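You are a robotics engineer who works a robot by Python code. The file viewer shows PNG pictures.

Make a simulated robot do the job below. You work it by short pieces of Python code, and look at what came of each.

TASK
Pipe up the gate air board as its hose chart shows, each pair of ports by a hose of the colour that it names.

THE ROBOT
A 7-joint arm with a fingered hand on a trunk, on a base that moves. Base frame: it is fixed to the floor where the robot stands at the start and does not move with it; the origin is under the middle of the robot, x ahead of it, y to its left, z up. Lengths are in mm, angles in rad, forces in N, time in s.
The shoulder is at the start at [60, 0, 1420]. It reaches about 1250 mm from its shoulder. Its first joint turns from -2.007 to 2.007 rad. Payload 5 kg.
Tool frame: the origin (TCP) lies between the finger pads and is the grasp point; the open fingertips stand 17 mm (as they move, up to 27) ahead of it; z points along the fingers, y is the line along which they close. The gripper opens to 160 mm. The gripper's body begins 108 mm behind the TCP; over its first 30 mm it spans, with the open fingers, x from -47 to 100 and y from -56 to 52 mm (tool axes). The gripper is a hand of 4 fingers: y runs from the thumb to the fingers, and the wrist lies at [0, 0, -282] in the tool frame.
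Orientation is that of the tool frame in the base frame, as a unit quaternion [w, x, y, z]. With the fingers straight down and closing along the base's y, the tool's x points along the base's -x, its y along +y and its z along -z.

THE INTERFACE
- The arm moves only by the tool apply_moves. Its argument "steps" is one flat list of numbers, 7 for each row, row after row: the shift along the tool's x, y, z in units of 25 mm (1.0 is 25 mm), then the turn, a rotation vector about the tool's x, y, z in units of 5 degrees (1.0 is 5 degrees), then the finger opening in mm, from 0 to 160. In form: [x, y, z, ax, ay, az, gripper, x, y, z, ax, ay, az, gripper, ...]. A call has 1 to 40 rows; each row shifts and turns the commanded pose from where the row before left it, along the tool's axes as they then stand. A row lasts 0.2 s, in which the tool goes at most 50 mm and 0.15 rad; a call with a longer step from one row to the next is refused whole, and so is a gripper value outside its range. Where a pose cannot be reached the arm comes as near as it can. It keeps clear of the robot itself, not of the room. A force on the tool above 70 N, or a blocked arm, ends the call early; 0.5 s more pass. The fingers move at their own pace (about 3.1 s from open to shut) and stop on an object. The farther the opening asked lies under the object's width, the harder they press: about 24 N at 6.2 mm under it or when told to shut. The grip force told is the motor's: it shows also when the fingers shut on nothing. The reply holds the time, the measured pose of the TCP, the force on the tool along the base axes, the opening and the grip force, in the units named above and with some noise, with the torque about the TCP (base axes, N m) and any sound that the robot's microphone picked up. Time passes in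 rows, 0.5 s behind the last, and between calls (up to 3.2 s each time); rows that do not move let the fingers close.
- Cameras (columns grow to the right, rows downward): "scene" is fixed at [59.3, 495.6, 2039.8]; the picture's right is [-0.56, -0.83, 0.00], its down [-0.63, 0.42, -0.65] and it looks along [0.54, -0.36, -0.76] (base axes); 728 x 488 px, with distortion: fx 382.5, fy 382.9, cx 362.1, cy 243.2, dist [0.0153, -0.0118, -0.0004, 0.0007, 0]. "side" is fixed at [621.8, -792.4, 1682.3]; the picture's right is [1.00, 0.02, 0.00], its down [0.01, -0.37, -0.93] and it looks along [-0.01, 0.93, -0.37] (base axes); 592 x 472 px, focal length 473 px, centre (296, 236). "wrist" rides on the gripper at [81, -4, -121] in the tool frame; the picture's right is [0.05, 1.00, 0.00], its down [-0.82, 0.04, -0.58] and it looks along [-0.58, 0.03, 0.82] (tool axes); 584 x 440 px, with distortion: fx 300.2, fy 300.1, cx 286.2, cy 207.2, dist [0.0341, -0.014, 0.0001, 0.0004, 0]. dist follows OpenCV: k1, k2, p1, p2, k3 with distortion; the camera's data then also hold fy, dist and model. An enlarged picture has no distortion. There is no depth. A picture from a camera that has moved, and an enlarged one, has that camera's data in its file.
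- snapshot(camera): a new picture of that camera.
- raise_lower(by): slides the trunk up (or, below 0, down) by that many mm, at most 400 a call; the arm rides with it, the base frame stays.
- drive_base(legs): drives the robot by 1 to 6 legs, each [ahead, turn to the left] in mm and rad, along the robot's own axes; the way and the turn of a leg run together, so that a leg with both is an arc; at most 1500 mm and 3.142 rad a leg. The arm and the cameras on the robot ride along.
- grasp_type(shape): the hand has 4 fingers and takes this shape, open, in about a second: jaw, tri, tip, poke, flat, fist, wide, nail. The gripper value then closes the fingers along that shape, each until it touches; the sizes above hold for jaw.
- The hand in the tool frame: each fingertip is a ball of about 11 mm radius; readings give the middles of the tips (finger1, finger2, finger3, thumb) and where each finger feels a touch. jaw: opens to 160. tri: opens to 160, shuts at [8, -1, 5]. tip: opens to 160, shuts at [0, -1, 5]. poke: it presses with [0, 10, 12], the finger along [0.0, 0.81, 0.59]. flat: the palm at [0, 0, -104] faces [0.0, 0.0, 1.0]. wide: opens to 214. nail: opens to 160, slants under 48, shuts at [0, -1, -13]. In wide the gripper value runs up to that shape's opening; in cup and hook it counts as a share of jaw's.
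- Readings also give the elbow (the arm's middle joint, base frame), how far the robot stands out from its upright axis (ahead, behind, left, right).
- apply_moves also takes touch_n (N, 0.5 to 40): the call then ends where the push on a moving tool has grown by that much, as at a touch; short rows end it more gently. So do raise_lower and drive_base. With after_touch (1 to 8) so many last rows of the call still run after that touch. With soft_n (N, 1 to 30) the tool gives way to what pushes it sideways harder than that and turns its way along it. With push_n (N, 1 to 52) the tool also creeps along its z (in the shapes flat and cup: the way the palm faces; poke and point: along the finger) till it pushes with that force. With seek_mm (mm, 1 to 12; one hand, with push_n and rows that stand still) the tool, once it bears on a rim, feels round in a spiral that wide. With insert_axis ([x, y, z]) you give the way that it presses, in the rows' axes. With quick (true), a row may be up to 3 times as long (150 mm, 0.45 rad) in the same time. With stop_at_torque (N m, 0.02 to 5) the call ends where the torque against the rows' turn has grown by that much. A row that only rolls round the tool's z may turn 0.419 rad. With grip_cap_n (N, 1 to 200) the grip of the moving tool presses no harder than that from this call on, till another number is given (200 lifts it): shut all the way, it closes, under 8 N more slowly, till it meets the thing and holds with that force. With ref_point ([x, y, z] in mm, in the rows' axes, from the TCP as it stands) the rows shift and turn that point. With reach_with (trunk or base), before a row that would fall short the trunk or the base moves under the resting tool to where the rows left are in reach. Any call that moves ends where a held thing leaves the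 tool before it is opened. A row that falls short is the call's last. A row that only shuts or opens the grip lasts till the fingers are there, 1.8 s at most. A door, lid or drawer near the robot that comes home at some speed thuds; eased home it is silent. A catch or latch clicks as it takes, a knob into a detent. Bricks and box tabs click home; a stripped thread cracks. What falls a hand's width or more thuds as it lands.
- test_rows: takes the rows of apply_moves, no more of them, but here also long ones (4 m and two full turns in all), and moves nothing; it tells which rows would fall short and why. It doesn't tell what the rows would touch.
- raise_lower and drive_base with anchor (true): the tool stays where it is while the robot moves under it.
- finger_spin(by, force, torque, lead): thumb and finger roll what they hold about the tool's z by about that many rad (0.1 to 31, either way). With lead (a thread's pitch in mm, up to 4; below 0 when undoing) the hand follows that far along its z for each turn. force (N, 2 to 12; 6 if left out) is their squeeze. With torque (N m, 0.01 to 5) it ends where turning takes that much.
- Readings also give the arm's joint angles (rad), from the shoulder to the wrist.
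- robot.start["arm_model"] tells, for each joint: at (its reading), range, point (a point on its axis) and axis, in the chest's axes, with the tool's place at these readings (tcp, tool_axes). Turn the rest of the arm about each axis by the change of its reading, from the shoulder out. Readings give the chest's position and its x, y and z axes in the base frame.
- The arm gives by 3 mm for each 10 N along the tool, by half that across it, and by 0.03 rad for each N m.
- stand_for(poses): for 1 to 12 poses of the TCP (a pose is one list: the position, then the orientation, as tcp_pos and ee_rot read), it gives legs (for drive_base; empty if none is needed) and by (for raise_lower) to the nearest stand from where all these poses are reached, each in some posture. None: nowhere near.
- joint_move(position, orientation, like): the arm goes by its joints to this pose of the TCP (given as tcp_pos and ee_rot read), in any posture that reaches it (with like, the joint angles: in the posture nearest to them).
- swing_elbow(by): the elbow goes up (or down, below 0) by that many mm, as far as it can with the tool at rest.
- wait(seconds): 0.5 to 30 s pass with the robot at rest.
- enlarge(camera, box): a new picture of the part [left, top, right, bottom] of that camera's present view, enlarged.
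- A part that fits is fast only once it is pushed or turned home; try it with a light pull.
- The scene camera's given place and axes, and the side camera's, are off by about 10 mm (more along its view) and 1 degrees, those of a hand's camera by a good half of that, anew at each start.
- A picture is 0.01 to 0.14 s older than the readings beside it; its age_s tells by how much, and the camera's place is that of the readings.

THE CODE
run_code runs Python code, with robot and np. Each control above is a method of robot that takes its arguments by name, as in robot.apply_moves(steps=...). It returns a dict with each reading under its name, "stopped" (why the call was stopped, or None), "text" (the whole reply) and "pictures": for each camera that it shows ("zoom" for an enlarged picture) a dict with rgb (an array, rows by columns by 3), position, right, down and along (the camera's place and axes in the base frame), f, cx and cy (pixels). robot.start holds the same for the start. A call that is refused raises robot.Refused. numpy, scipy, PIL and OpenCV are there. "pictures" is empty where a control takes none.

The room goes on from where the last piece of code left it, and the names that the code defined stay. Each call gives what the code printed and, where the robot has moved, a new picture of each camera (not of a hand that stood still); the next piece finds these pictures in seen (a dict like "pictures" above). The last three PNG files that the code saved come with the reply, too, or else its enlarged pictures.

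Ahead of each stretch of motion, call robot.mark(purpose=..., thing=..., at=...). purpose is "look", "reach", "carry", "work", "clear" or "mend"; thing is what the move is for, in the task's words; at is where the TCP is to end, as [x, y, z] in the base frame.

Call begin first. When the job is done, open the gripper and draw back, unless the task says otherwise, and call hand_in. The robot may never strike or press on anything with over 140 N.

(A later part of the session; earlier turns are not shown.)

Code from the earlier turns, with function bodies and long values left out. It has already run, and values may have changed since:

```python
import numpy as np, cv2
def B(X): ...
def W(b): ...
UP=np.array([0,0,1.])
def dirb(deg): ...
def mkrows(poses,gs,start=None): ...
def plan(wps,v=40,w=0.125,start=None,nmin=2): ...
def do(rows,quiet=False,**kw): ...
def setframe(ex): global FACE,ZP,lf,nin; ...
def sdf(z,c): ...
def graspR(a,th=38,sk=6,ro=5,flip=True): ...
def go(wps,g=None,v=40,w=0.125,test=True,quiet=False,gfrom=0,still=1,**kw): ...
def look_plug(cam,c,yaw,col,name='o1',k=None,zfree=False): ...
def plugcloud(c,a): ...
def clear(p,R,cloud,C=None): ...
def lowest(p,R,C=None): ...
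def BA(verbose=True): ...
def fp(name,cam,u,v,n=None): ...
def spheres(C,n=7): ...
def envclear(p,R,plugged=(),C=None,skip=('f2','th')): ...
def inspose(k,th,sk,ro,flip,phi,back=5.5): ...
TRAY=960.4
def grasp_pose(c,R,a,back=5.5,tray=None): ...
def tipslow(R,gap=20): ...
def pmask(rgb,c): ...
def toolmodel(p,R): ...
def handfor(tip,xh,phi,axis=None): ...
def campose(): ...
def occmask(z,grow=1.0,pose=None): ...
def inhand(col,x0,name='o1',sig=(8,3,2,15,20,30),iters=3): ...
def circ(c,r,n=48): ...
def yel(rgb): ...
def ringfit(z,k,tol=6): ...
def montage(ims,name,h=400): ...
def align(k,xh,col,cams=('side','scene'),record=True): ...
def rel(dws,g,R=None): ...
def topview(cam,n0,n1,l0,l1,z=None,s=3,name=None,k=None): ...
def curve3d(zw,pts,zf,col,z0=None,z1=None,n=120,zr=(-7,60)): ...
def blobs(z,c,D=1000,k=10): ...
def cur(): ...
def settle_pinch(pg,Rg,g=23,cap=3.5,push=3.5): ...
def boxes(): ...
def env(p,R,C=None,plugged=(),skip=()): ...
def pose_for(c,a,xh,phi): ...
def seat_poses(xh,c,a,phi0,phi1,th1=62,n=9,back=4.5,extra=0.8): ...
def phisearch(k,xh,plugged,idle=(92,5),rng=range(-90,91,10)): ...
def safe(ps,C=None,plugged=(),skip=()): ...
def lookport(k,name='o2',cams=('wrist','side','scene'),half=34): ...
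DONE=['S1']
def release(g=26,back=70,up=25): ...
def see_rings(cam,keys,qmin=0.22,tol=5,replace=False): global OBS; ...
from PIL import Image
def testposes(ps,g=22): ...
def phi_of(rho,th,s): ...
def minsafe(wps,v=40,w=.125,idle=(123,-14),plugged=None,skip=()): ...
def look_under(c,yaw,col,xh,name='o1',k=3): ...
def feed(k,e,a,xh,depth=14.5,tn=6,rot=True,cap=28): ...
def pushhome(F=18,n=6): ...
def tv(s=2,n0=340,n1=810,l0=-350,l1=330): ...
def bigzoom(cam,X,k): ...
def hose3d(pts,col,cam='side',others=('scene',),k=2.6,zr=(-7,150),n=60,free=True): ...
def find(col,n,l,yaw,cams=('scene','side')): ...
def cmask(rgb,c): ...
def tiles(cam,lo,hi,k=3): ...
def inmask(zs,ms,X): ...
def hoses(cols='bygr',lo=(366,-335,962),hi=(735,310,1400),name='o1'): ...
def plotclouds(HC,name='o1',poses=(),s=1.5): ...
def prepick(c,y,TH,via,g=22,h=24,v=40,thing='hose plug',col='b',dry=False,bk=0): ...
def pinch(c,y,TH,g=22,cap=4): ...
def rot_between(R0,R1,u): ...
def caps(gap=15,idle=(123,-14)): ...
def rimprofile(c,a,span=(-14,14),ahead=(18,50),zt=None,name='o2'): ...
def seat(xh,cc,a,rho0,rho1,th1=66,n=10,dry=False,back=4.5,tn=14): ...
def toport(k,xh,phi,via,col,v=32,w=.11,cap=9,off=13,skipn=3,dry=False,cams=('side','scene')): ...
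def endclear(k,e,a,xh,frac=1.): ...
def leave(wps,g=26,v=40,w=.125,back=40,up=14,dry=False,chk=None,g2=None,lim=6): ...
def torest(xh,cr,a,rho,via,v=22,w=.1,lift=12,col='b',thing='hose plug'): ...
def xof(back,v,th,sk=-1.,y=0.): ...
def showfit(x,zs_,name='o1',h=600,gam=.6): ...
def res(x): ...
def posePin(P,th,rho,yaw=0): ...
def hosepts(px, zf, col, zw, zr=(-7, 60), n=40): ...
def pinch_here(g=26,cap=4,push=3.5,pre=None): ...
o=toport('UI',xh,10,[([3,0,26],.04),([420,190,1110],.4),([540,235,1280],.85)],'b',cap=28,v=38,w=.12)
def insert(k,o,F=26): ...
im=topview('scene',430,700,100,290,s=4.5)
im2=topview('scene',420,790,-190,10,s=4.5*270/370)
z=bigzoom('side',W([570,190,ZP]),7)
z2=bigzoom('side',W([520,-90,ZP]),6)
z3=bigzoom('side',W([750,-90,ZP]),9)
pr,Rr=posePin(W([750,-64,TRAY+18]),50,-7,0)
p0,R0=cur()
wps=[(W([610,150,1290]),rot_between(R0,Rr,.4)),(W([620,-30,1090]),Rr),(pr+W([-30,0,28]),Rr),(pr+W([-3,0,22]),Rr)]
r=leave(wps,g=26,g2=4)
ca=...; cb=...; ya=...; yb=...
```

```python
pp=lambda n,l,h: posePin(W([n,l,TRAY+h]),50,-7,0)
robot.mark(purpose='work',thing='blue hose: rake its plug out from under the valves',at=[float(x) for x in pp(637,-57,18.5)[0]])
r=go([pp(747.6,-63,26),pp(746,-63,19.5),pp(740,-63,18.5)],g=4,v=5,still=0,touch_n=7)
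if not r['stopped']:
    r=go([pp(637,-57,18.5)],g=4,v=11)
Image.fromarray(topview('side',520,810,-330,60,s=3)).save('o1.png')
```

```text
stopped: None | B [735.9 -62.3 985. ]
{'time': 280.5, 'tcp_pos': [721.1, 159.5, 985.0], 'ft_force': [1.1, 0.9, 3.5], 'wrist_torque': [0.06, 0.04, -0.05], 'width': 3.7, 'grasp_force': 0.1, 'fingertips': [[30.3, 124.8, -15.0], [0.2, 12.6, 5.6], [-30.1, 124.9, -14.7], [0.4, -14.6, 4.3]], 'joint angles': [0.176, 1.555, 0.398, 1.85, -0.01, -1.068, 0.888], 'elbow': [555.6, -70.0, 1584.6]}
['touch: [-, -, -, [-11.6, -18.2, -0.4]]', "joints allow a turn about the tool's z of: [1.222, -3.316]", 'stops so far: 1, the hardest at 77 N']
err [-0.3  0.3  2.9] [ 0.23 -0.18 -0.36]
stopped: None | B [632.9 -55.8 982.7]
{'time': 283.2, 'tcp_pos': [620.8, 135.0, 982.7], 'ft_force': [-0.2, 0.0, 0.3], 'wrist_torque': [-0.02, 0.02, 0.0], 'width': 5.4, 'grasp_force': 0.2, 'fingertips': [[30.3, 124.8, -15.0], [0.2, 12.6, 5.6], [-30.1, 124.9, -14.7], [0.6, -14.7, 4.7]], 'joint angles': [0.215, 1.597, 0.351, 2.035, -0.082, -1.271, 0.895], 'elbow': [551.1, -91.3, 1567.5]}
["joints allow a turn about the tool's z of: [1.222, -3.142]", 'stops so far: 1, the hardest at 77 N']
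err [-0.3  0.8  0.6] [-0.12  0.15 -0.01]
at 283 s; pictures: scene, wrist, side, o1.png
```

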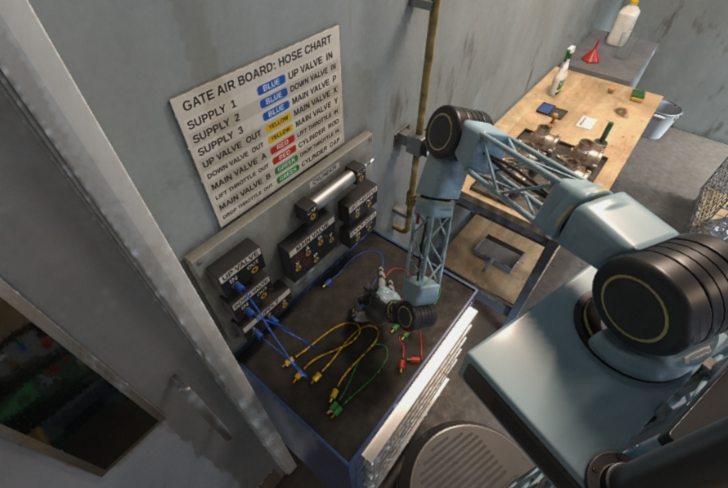

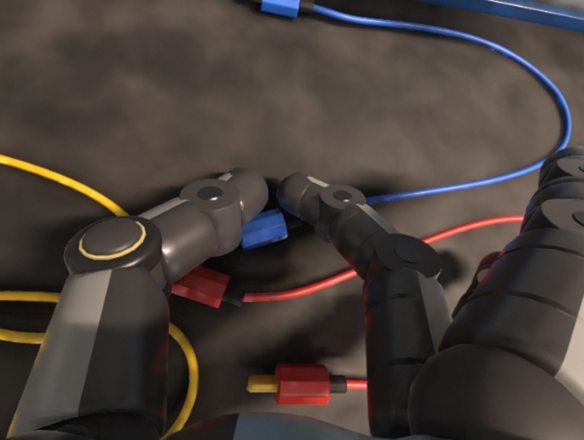

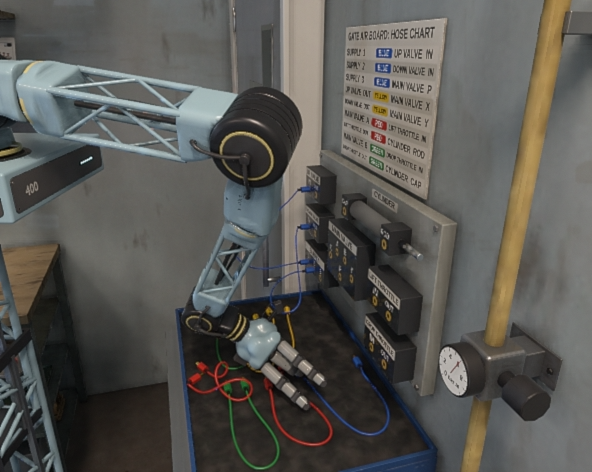

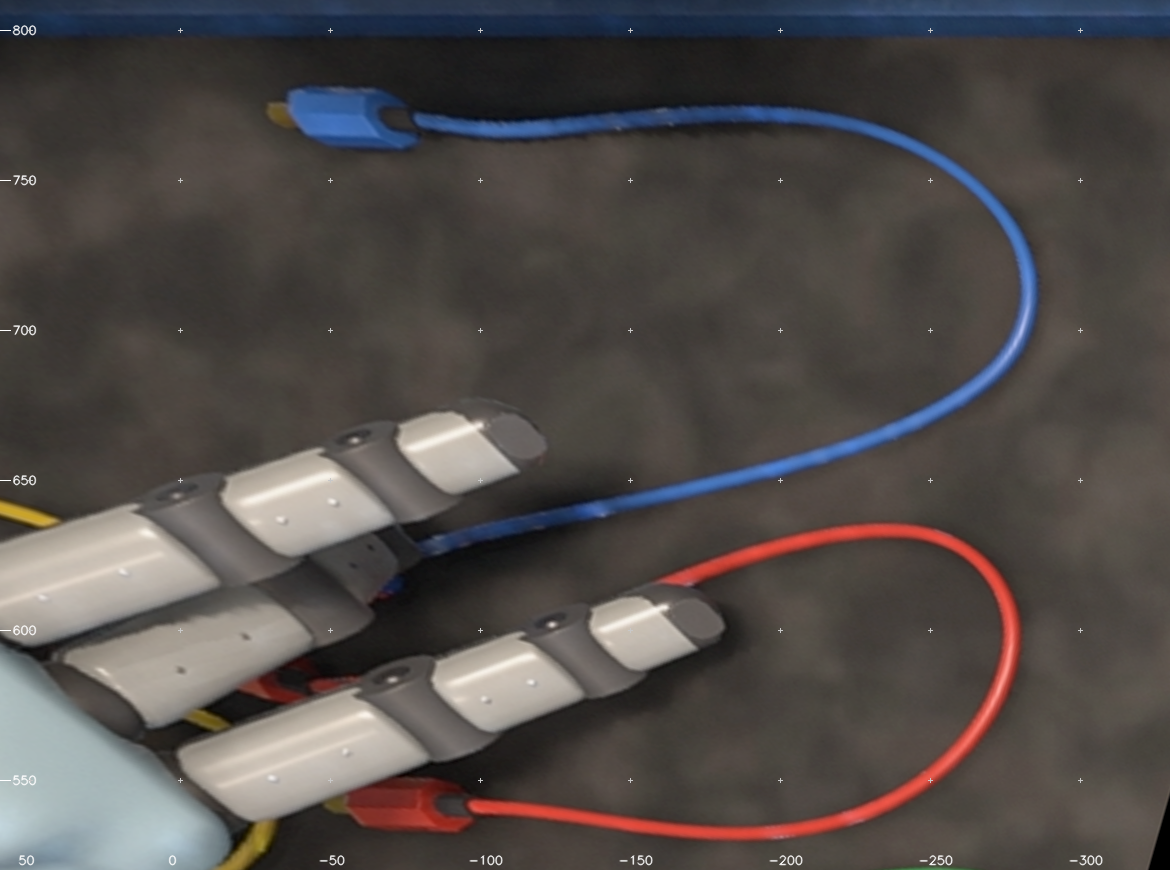

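```python
pq=lambda n,l,h,yw=-13: posePin(W([n,l,TRAY+h]),58,-8,yw)
w1=[pp(645,-57,24),pq(720,-63,36,-8),pq(775,-66,36),pq(782.5,-66,30)]
ps=plan(w1,v=22);print([(x[0],x[1]) for x in safe(ps,caps(gap=4),DONE)])
w2=[pq(782.5,-66,23),pq(778,-66,21),pq(770,-66,18.5)]
print([env(*w,caps(gap=4),DONE) for w in w2[:1]])
robot.mark(purpose='work',thing='blue hose: rake its other plug out',at=[float(x) for x in pq(672,-66,18.5)[0]])
if min(x[0] for x in safe(ps,caps(gap=4),DONE))>4:
    r=go(w1,g=4,v=22);ca,ya=look_plug('wrist',ca,ya,'b');p,R=cur();print(B(p+R@[0,-14.5,4]),B(p+R@[0,12.6,6]))
```

```text
[(8.3, 'th/tray'), (13.5, 'th/tray'), (18.2, 'th/tray'), (21.4, 'th/tray'), (22.5, 'th/tray'), (22.5, 'th/tray'), (19.2, 'f1/drop'), (10.0, 'cam/main'), (8.6, 'cam/main')]
[{'f2': (13.2, 'rimB'), 'th': (6.2, 'rimB'), 'f1': (25.6, 'drop'), 'f3': (15.4, 'tray'), 'cam': (12.7, 'main'), 'palm': (38.3, 'tray')}]
stopped: None | B [780.2 -61.9 992.3]
{'time': 285.4, 'tcp_pos': [763.3, 173.1, 992.3], 'ft_force': [0.8, 0.2, 0.0], 'wrist_torque': [0.01, 0.01, 0.0], 'width': 5.5, 'grasp_force': 0.1, 'fingertips': [[30.3, 124.8, -15.0], [0.2, 12.6, 5.6], [-30.1, 124.9, -14.7], [0.6, -14.7, 4.7]], 'joint angles': [0.14, 1.634, 0.487, 1.738, 0.129, -1.248, 0.867], 'elbow': [554.3, -48.3, 1547.1]}
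["joints allow a turn about the tool's z of: [1.047, -3.491]", 'stops so far: 1, the hardest at 77 N']
err [ 1.8  2.8 -0.7] [-0.06  0.1   0.28]
wrist plug [769.3 -58.5  88.4] moved [-0.8 -1. ] fit 21
[784.28758256 -52.44071743 987.91437863] [779.9457329  -79.11725897 990.72871211]
at 285 s; pictures: scene, wrist, side, o1.png
```

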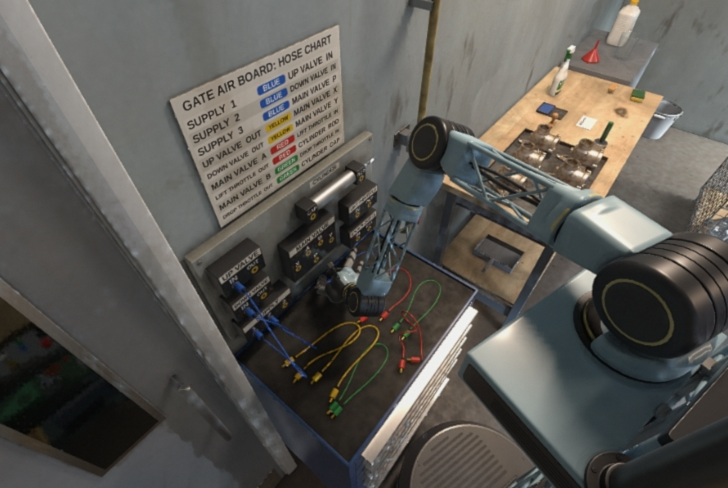

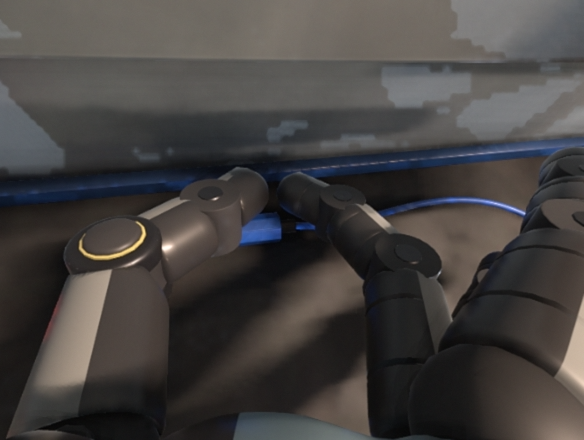

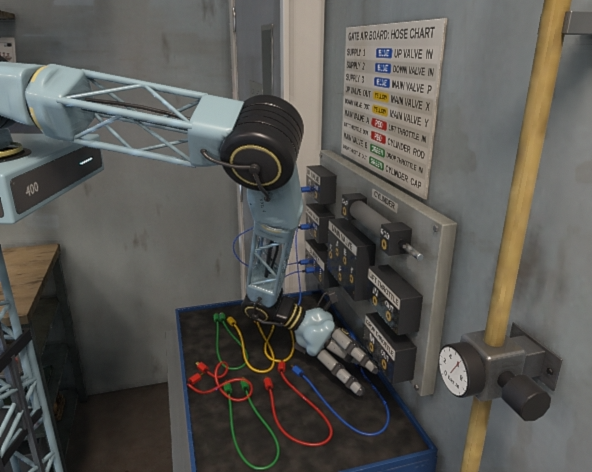

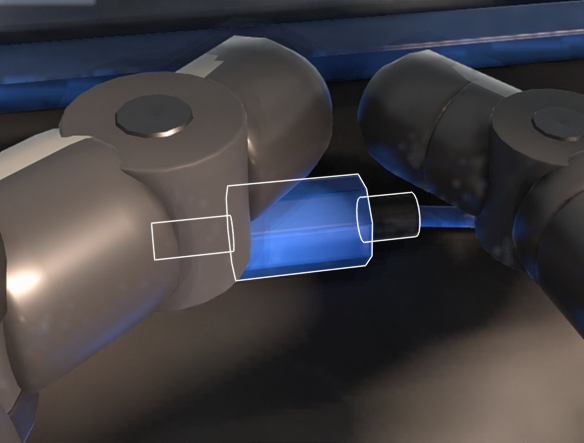

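```python
w2=[pq(783,-65,23),pq(779,-65,21),pq(770,-65,18.5)]
r=go(w2,g=4,v=5,still=0,touch_n=8)
if not r['stopped']: r=go([pq(673,-64,18.5,-13)],g=4,v=11)
Image.fromarray(topview('side',520,810,-330,60,s=3)).save('o1.png')
```

```text
stopped: stopped in row 6: the force on the tool changed by as much as was asked; the commanded pose now lies on the row's line, as far along as the tool got | B [774.2 -62.4 986.6]
{'time': 287.1, 'tcp_pos': [757.7, 170.8, 986.6], 'ft_force': [0.7, 0.9, 2.4], 'wrist_torque': [0.05, 0.02, -0.01], 'width': 3.5, 'grasp_force': 0.1, 'fingertips': [[30.3, 124.8, -15.0], [0.2, 12.6, 5.6], [-30.1, 124.9, -14.7], [0.6, -14.7, 4.7]], 'joint angles': [0.138, 1.648, 0.483, 1.737, 0.119, -1.26, 0.878], 'elbow': [552.3, -49.1, 1539.7]}
['touch: [-, -, -, [-11.0, -17.4, -1.8]]', "joints allow a turn about the tool's z of: [1.047, -3.491]", 'stops so far: 1, the hardest at 77 N', "stopped in row 6: the force on the tool changed by as much as was asked; the commanded pose now lies on the row's line, as far along as the tool got"]
err [8.3 1.3 5.1] [ 0.26 -0.15  0.2 ]
at 287 s; pictures: scene, wrist, side, o1.png
```

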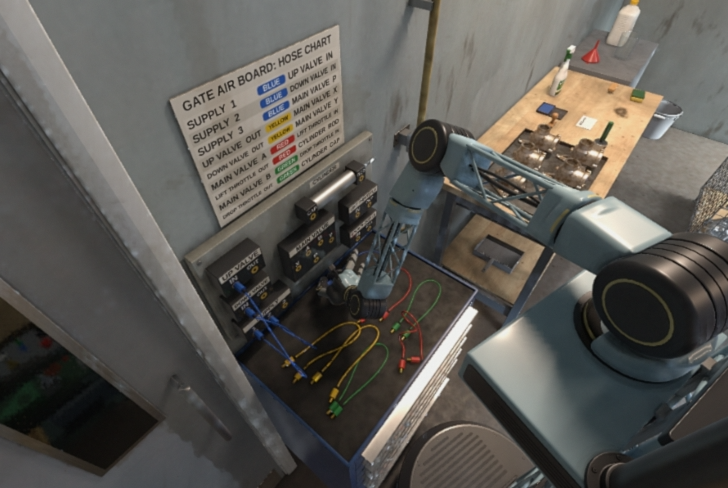

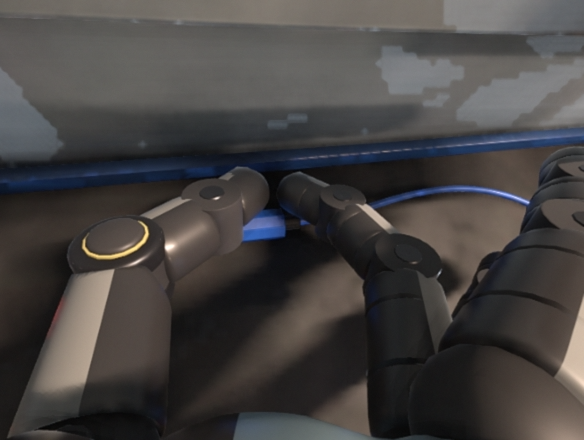

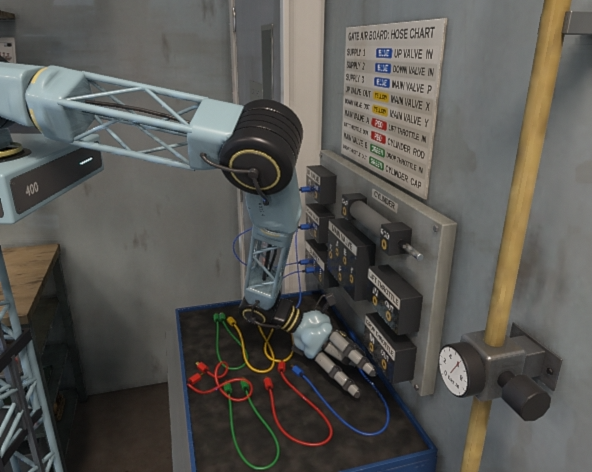

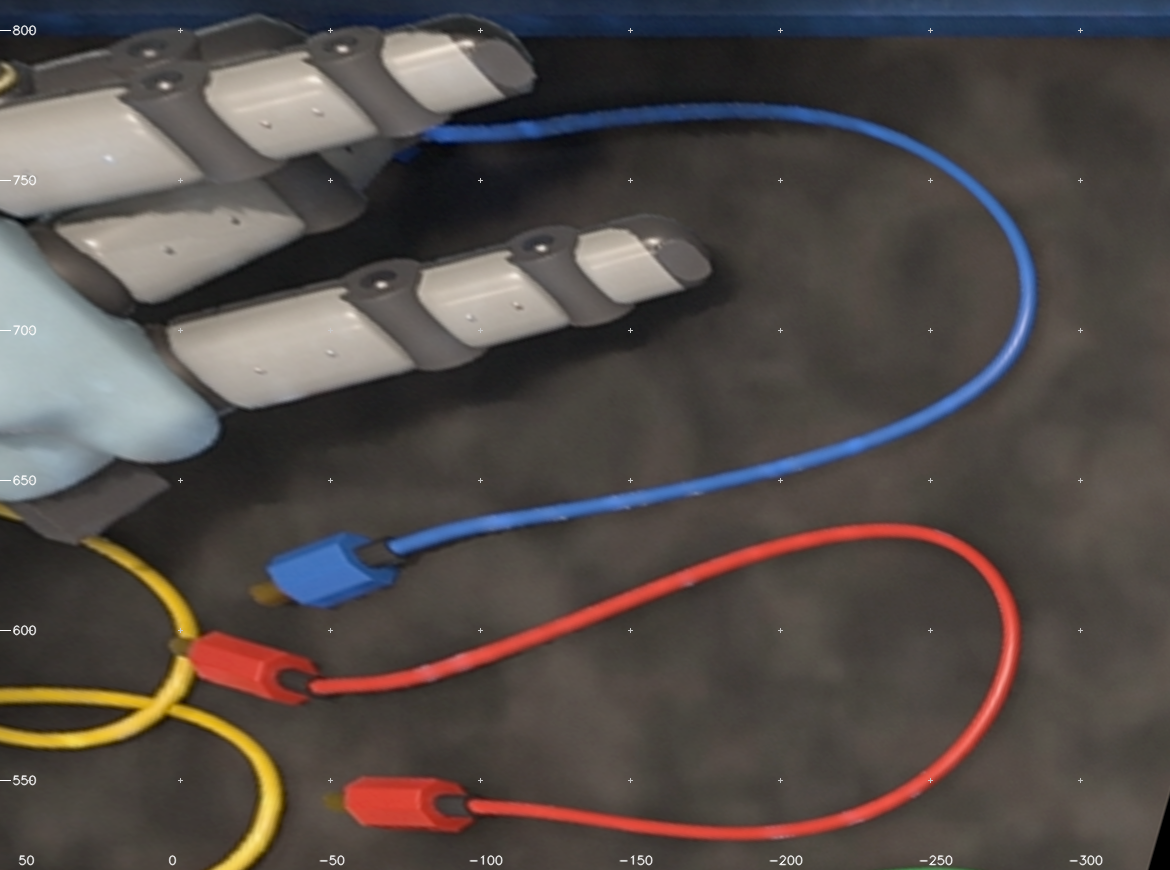

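```python
r=go([pq(760,-64,21.5),pq(673,-64,20,-13)],g=4,v=11)
Image.fromarray(topview('side',520,810,-330,60,s=3)).save('o1.png')
```

```text
stopped: None | B [670.5 -61.  985.3]
{'time': 289.7, 'tcp_pos': [658.3, 141.3, 985.3], 'ft_force': [2.6, 1.2, 6.6], 'wrist_torque': [0.08, 0.03, -0.05], 'width': 4.4, 'grasp_force': 0.0, 'fingertips': [[30.3, 124.8, -15.0], [0.2, 12.6, 5.6], [-30.1, 124.9, -14.7], [0.6, -14.7, 4.7]], 'joint angles': [0.178, 1.677, 0.431, 1.93, 0.052, -1.459, 0.929], 'elbow': [550.3, -69.5, 1525.5]}
['touch: [-, -, -, [-10.0, -16.8, -0.6]]', "joints allow a turn about the tool's z of: [0.873, -3.491]", 'stops so far: 1, the hardest at 77 N']
err [1.6 1.7 2.3] [0.21 0.09 0.03]
at 290 s; pictures: scene, wrist, side, o1.png
```

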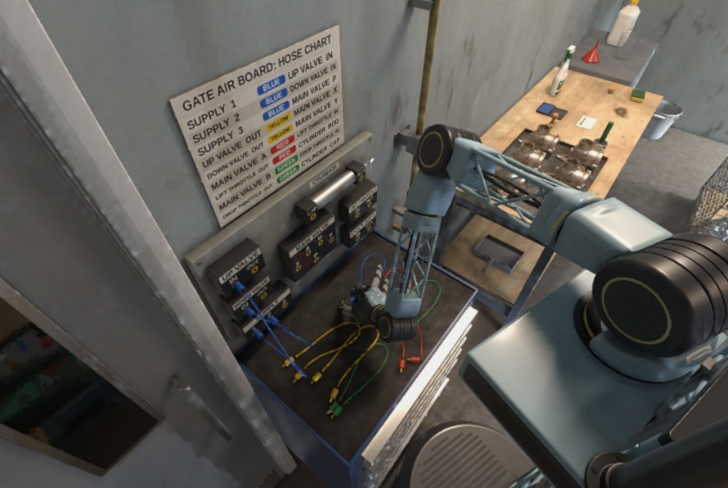

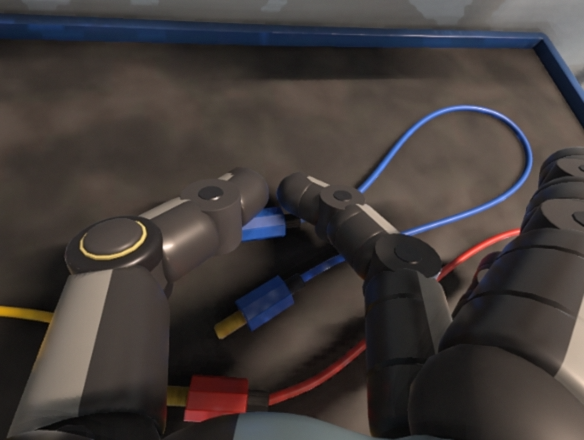

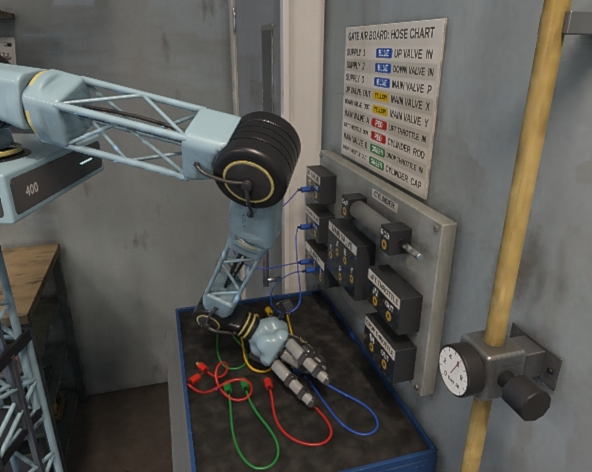

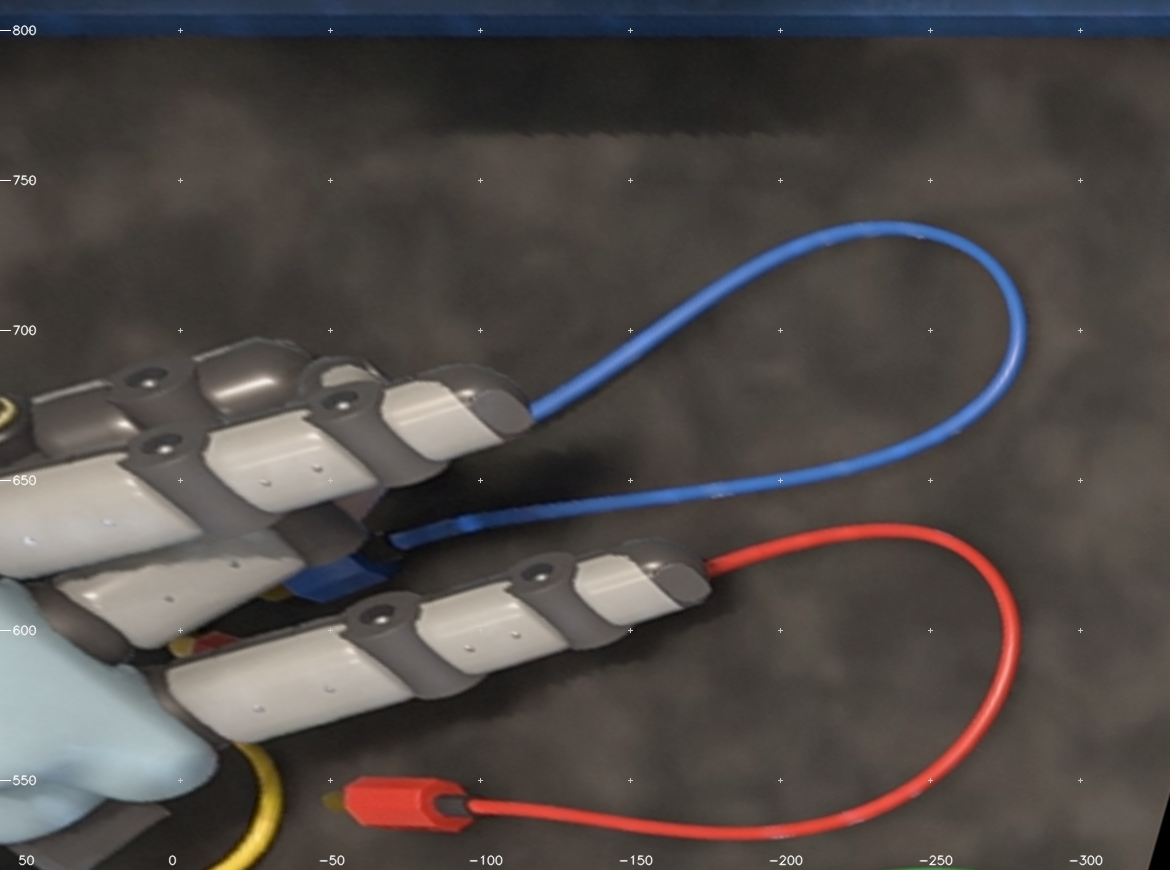

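```python
c,y=look_plug('wrist',W([621,-49,ZP]),112,'b',name=None)
def prepick(c,y,TH,via,g=22,h=24,v=40,thing='hose plug',col='b',dry=False,bk=0,skipn=0,w=.125):
    a=dirb(y);Rg=graspR(a,TH,0,-1.8);pg=grasp_pose(c,Rg,a,back=4);p0,R0=cur()
    wps=[((W(b) if np.linalg.norm(b)>300 else p0+W(b)),rot_between(R0,Rg,u)) for b,u in via]+[(pg+UP*h-a*bk,Rg)]
    sf=safe(plan(wps,v,w),caps(gap=g),DONE);i=skipn+int(np.argmin([x[0] for x in sf[skipn:]]));print('path',len(sf),i,sf[i],'at grasp',env(pg+UP*4,Rg,caps(gap=g),DONE,skip=()))
    if dry or sf[i][0]<8: print('not moved');return None
    robot.mark(purpose='reach',thing=thing,at=[float(x) for x in pg])
    r=go(wps,g=g,v=v,w=w)
    if r: return look_plug('wrist',c,y,col)
TH=8
o=prepick(c,108,TH,[([3,0,22],.0),([615,-55,1030],.5)],thing='blue hose (plug for MAIN VALVE P)',skipn=2)
ca,ya=look_plug('wrist',W([661,-57,ZP]),100,'b',name='o2')
```

```text
wrist plug [622.2 -49.7 111.2] moved [ 1.2 -0.7] fit 29
path 20 19 (25.9, 'f2/tray') at grasp {'f2': (5.9, 'tray'), 'th': (7.3, 'tray'), 'f1': (25.3, 'tray'), 'f3': (16.9, 'tray'), 'cam': (111.0, 'main'), 'palm': (52.0, 'main')}
stopped: None | B [ 622.   -56.2 1001. ]
{'time': 294.1, 'tcp_pos': [610.6, 131.4, 1001.0], 'ft_force': [0.2, -0.5, 0.0], 'wrist_torque': [0.0, 0.03, 0.0], 'width': 22.8, 'grasp_force': 0.1, 'fingertips': [[30.3, 124.8, -15.0], [0.1, 22.2, 6.2], [-30.1, 124.9, -14.7], [-0.2, -23.0, 4.4]], 'joint angles': [0.148, 1.312, 0.386, 1.761, -0.965, 0.342, 0.309], 'elbow': [552.6, -56.3, 1703.5]}
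["joints allow a turn about the tool's z of: [4.538, -3.491]", 'stops so far: 1, the hardest at 77 N']
err [-1.7 -2.1 -1.9] [ 0.14 -0.23  0.28]
wrist plug [623.9 -52.3 109.9] moved [ 1.7 -2.6] fit 38
wrist plug [661.4 -55.4 105.3] moved [0.4 1.6] fit 39
at 294 s; pictures: scene, wrist, side, o1.png, o2.png
```

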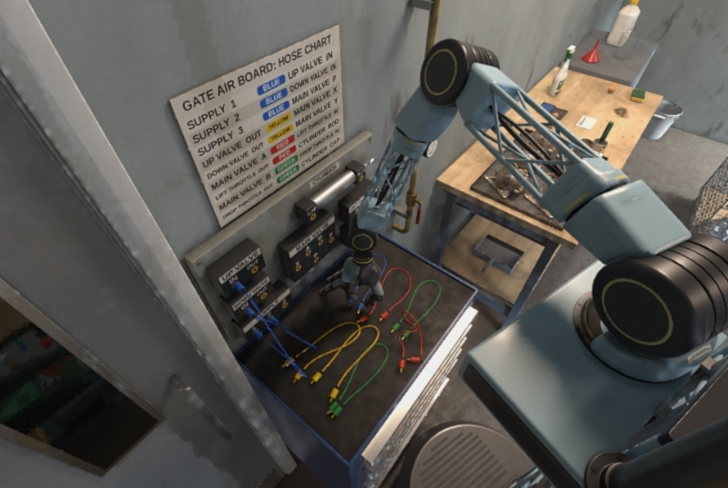

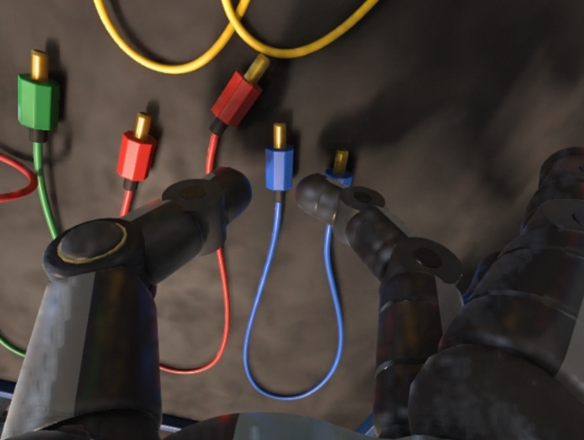

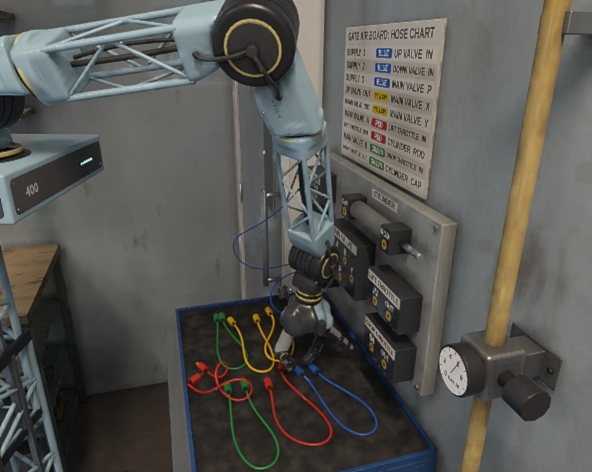

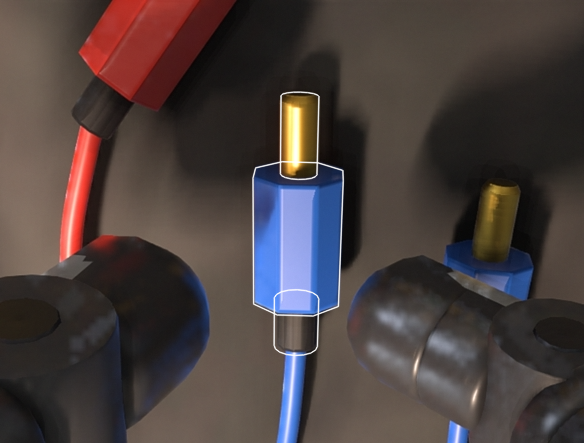

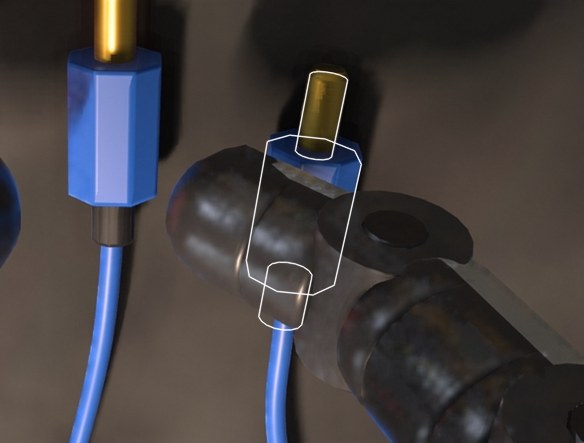

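```python
def pinch(c,y,TH,g=22,cap=4,spread=None,col='b',back=4,push=3.2,lat=0):
    a=dirb(y);Rg=graspR(a,TH,0,-1.8);pg=grasp_pose(c,Rg,a,back=back)+Rg[:,1]*lat;p0,R0=cur()
    if spread:
        ps=plan([(pg+UP*7,Rg)],v=10,w=.1,start=(p0,R0));gs=[g]*len(ps)+[spread]*3;ps+=[(pg+UP*6,Rg),(pg+UP*4,Rg),(pg+UP*2.5,Rg)];g=spread
    else:
        ps=plan([(pg+UP*2.5,Rg)],v=12,w=.1,start=(p0,R0));gs=[g]*len(ps)
    r=do(mkrows(ps,gs,start=(p0,R0)),quiet=True);print('down',B(r['tcp_pos']).round(1),r['ft_force'],[l for l in r['text'].split('\n') if l.startswith('touch')])
    if np.linalg.norm(r['ft_force'])>3.5: print('contact before the tray');return None
    r=pinch_here(g,cap=cap,push=push)
    if r['width']<5: return None
    p,R=cur();ct=R.T@(c-p);x0=np.r_[ct[0],0,ct[2],TH,0,0];print('x0',x0.round(1));return inhand(col,x0,sig=(4,2,1.5,3,12,30))
c,y=o
xh=pinch(c,y,TH,g=21,spread=33)
if xh is not None: ca,ya=look_plug('wrist',ca+W([6,2,0]),ya,'b',name='o2')
```

```text
down [626.  -54.9 982.3] [1.1, 0.0, 0.0] []
stopped: None | B [624.9 -55.5 979.9]
{'time': 298.3, 'tcp_pos': [613.1, 133.0, 979.9], 'ft_force': [0.4, 0.1, 1.3], 'wrist_torque': [-0.02, -0.01, 0.0], 'width': 11.4, 'grasp_force': 4.1, 'fingertips': [[30.0, 116.2, -8.0], [0.2, 16.0, 5.6], [-29.7, 112.7, -4.7], [0.5, -17.0, 3.5]], 'joint angles': [0.14, 1.356, 0.384, 1.717, -0.97, 0.358, 0.278], 'elbow': [552.8, -50.5, 1679.0]}
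['mean force: [0.2, 0.12, 1.38]', 'touch: [-, [-0.7, 7.7, 7.5], -, [-1.7, -8.3, 8.7]]', "joints allow a turn about the tool's z of: [4.538, -3.491]", 'stops so far: 1, the hardest at 77 N']
x0 [ 2.9  0.  11.8  8.   0.   0. ]
in hand [ 2.  -0.6 12.4  7.9  0.2  0.3] fit 71 tip [614.6 -29.3 967.5] pitch -0.1 yaw 109.7
wrist plug [ 703.1 -118.1  162.4] moved [ 35.7 -64.8] fit 11
at 298 s; pictures: scene, wrist, side, o1.png, o2.png
```

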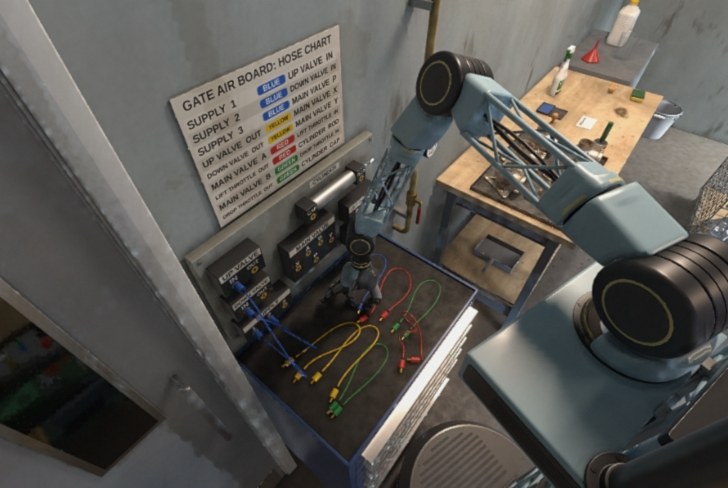

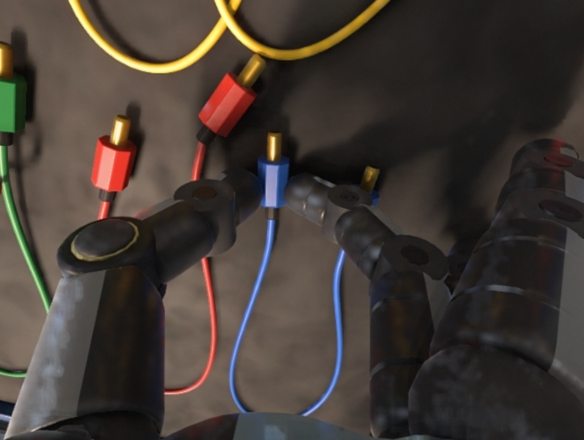

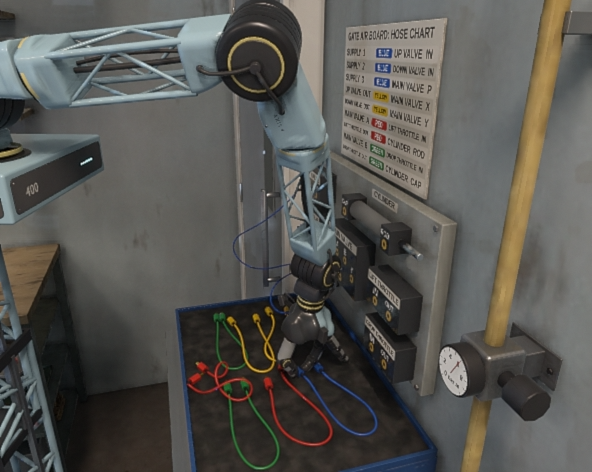

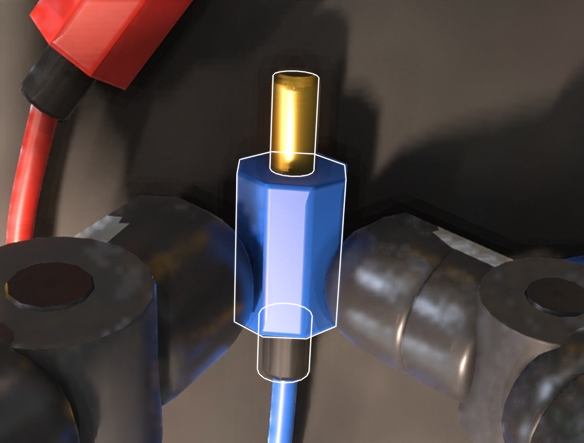

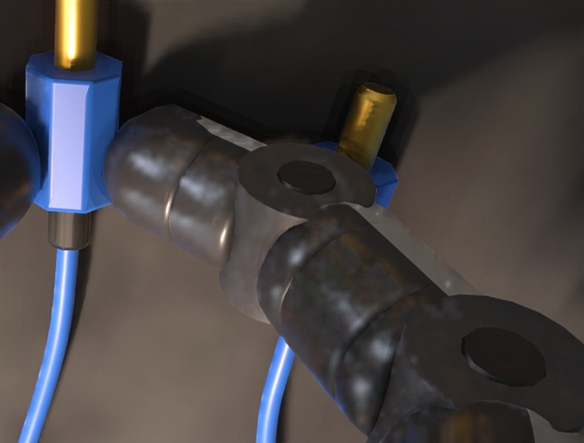

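```python
ca,ya=look_plug('side',W([675,-55,ZP]),100,'b',name='o2',k=10)
for dy in (0,8,15):
    ph,Rh=pose_for(ca+UP*23.5,dirb(ya+dy),xh,-10);pe,Re=pose_for(ca+UP*16.3,dirb(ya+dy),xof(4.5,-.8,62,-2.5),phi_of(-11,62,-2.5))
    print(dy,envclear(ph,Rh,DONE,caps(idle=(107,-2))),env(pe,Re,caps(idle=(117,-9)),DONE))
```

```text
side plug [671.5 -51.2  99.9] moved [-3.5  3.8] fit 116
0 (np.float64(7.7), 'f3', 'plate') {'f2': (16.2, 'tray'), 'th': (8.0, 'tray'), 'f1': (5.0, 'plate'), 'f3': (6.7, 'rimB'), 'cam': (62.2, 'drop'), 'palm': (18.0, 'drop')}
8 (np.float64(6.7), 'f3', 'plate') {'f2': (16.2, 'tray'), 'th': (8.0, 'tray'), 'f1': (7.5, 'plate'), 'f3': (6.7, 'rimB'), 'cam': (46.7, 'drop'), 'palm': (-14.7, 'drop')}
15 (np.float64(7.4), 'f3', 'plate') {'f2': (16.2, 'tray'), 'th': (8.0, 'tray'), 'f1': (11.5, 'plate'), 'f3': (7.0, 'rimB'), 'cam': (31.5, 'drop'), 'palm': (-40.0, 'drop')}
at 298 s; pictures: o2.png
```

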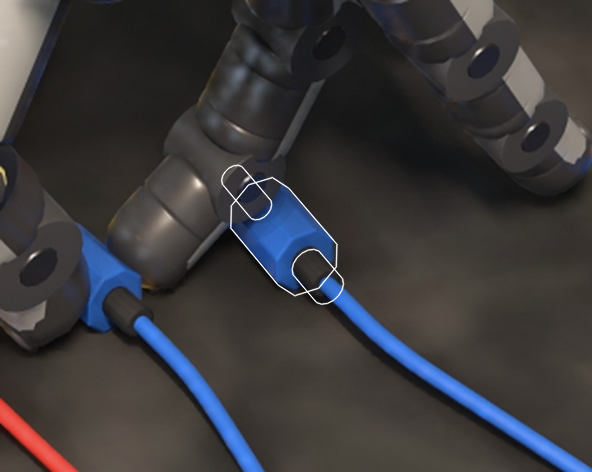

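```python
cs,ys=look_plug('wrist',W([588,-25,ZP]),78,'r',name=None)
xh=torest(xh,cs+dirb(ys)*2+UP*16.4,dirb(ys),-9,[([0,0,24],.15)],thing='blue hose plug',lift=13,v=14)
if xh is not None: cs2,ys2=look_under(cs,ys,'r',xh,name='o2')
```

```text
wrist plug [589.  -25.8  73.4] moved [ 1.  -0.8] fit 36
13 min 0 (9.9, 'f1/tray')
stopped: None | B [ 587.4  -26.5 1003. ]
{'time': 301.5, 'tcp_pos': [568.7, 149.5, 1003.0], 'ft_force': [-0.1, 1.2, -0.2], 'wrist_torque': [0.02, 0.02, 0.02], 'width': 9.8, 'grasp_force': 3.8, 'fingertips': [[30.3, 105.1, 0.0], [0.2, 14.0, 5.9], [-30.0, 105.8, -1.0], [-0.1, -15.9, 3.0]], 'joint angles': [-0.321, 1.23, -0.091, 2.023, -0.539, -0.351, 0.796], 'elbow': [521.4, 149.2, 1739.3]}
['touch: [-, [-1.0, 5.1, 8.5], -, [0.1, -7.1, 7.5]]', "joints allow a turn about the tool's z of: [4.538, -3.491]", 'stops so far: 1, the hardest at 77 N']
in hand [ 2.8 -1.  13.2 13.1 -1.6  1.3] fit 98 tip [596.8   1.3 988.1] pitch -5.3 yaw 74.6
under [588.8 -25.8  73.6] moved [-0.2  0.1] fit 20 held [590.  -23.4 990.5]
at 302 s; pictures: scene, wrist, side, o1.png, o2.png
```

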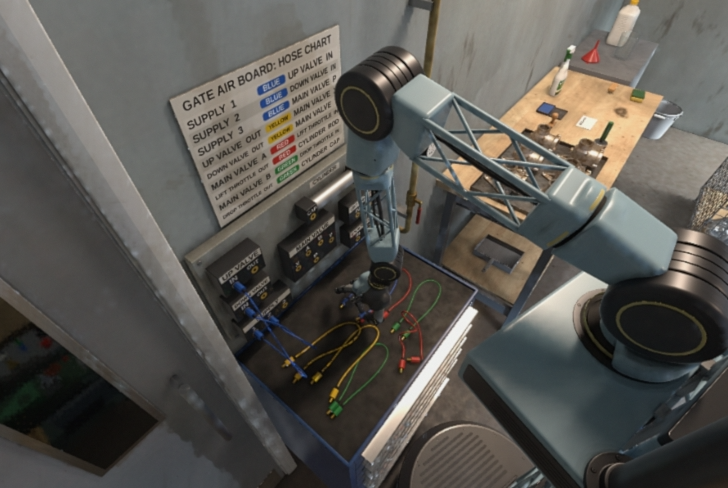

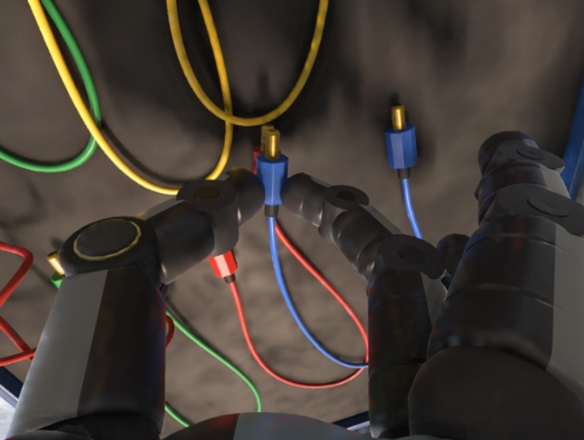

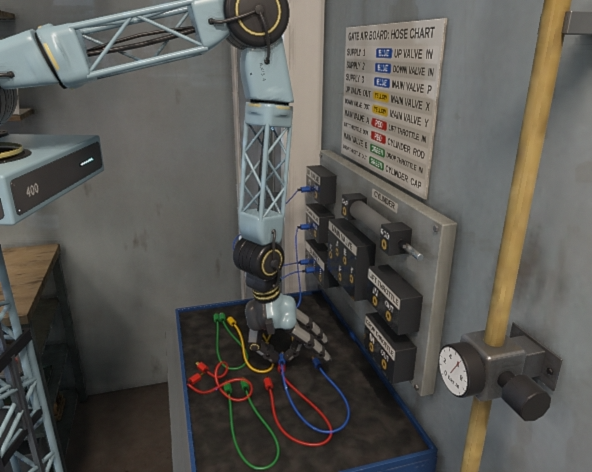

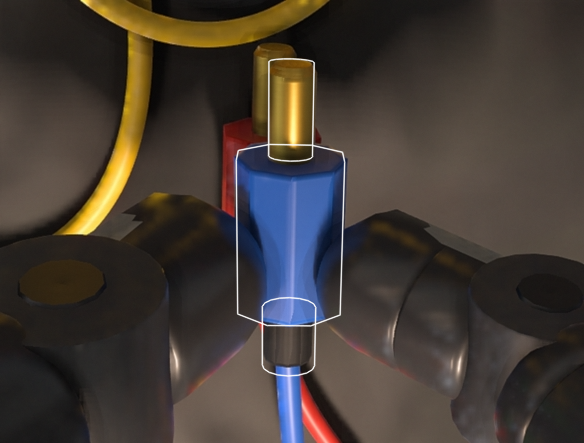

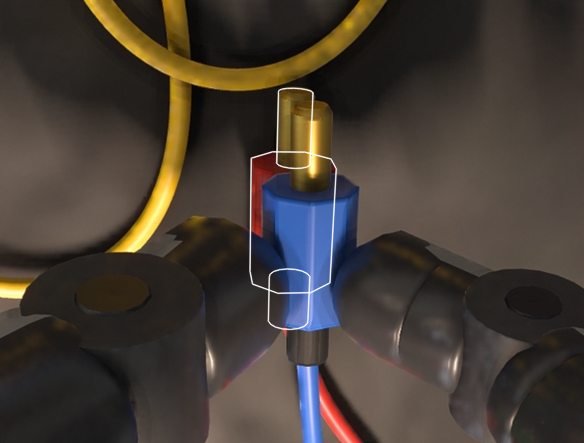

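```python
def seat_on(xh,cs,ys,col,rho0=-9,rho1=-11,th1=64,back=5,fwd=3,dyaw=0):
    a=dirb(ys+dyaw);cc=cs+dirb(ys)*fwd+dirb(ys+90)*1.0+UP*16.3
    xe=seat(xh,cc,a,rho0,rho1,th1=th1,n=10,back=back)
    if xe is None: return None
    return inhand(col,xe,sig=(4,2,3,10,8,30))
xs=xh.copy();xs[3]=10;xs[2]=12.8;xh=seat_on(xs,cs2,ys2,'b')
```

```text
low {'f2': 16.6, 'th': 8.3, 'f1': 69.0, 'f3': 15.8, 'cam': 108.3, 'palm': 22.1} env (np.float64(22.0), 'palm', 'tray') (np.float64(51.0), 'f1', 'tray')
stopped: None | B [586.4 -30.9 985.8]
{'time': 305.4, 'tcp_pos': [569.0, 145.0, 985.8], 'ft_force': [0.1, 0.4, 0.2], 'wrist_torque': [0.0, 0.03, 0.0], 'width': 10.1, 'grasp_force': 1.6, 'fingertips': [[30.5, 119.4, -9.9], [0.4, 15.6, 7.2], [-29.6, 118.1, -8.8], [-0.4, -17.4, 4.6]], 'joint angles': [0.361, 1.59, 0.134, 1.674, -1.752, -0.972, 1.253], 'elbow': [526.3, -171.5, 1563.6]}
['touch: [-, [0.8, 9.4, 6.8], -, [1.5, -5.8, 5.0]]', "joints allow a turn about the tool's z of: [1.745, -4.887]", 'stops so far: 1, the hardest at 77 N']
in hand [ 3.8  0.7  9.3 58.6 -5.  10.6] fit 41 tip [5.952e+02 2.000e-01 9.854e+02] pitch 4.3 yaw 76.9
at 305 s; pictures: scene, wrist, side, o1.png
```

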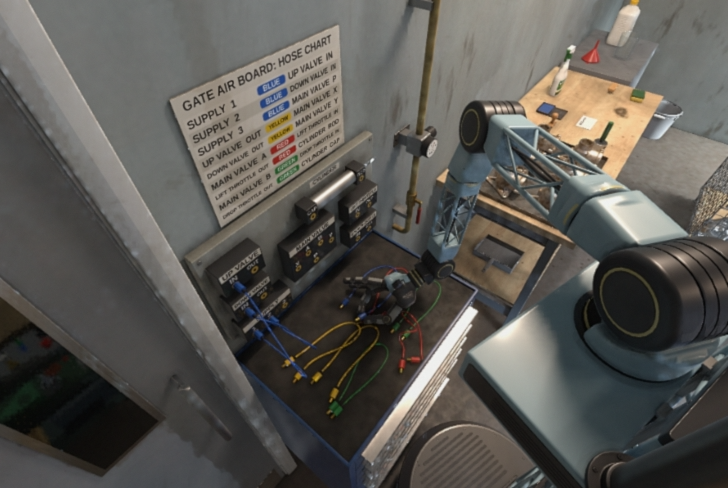

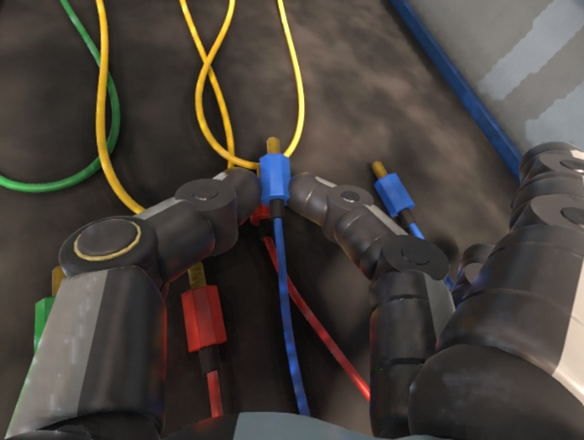

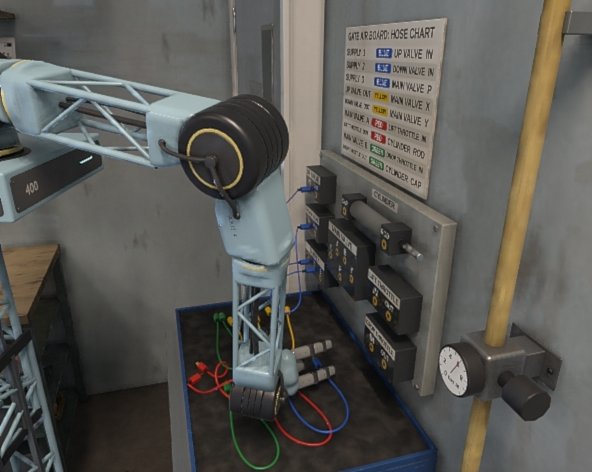

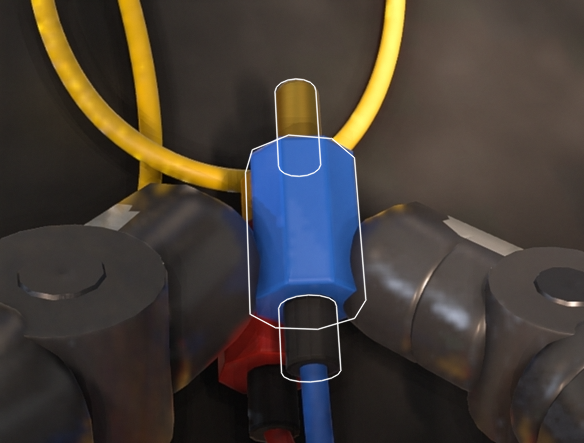

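```python
np.set_printoptions(suppress=True)
phisearch('P',xh,DONE,idle=(94,4.5),rng=range(-10,71,10))
o=toport('P',xh,36,[([0,0,26],.04),([600,-10,1090],.5)],'b',cap=28,v=34,w=.12)
```

```text
P -10:0(f1/main) 0:2(f1/main) 10:3(f1/main) 20:2(f1/main) 30:13(f1/main) 40:24(th/main) 50:24(th/main) 60:24(th/main) 70:24(th/main)
16 min 15 (29.9, 'th/main') [10.2, 27.8, 38.8, 46.0, 50.7, 54.7, 59.4, 66.5, 77.1, 79.2, 72.3, 65.6, 59.1, 53.2, 37.7, 29.9]
stopped: None | B [ 691.9    6.3 1181.2]
{'time': 309.2, 'tcp_pos': [658.7, 211.9, 1181.2], 'ft_force': [-0.6, -0.6, -0.1], 'wrist_torque': [-0.03, -0.03, 0.0], 'width': 9.1, 'grasp_force': 24.7, 'fingertips': [[30.9, 93.6, 5.1], [0.2, 14.1, 6.6], [-30.0, 94.9, 5.4], [0.7, -16.0, 2.9]], 'joint angles': [0.569, 1.435, 0.637, 2.213, -0.517, -0.986, 1.58], 'elbow': [496.9, -246.6, 1648.7]}
['touch: [-, [0.0, 8.9, 4.9], -, [-0.3, -5.8, 3.6]]', "joints allow a turn about the tool's z of: [1.396, -5.585]", 'stops so far: 1, the hardest at 77 N']
err [0.3 2.2 2.6] [ 0.39  0.07 -0.03]
in hand [ 3.6  0.7  9.4 56.7 -6.1  0.8] fit 20 tip [ 725.8    4.7 1180.2] pitch 2.2 yaw -0.6
wrist ring off [-0.7  1.1] q 0.66; side ring off [-0.  -0.1] q 0.41; scene ring off [ 0.  -0.1] q 0.59; side depth 1.8 score 0.73 lever 0.29; scene depth 1.2 score 0.52 lever 0.79; 
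port - tip [12.7 -0.5 -2.9] depth shift 1.2
at 309 s; pictures: scene, wrist, side, o1.png, o2.png
```

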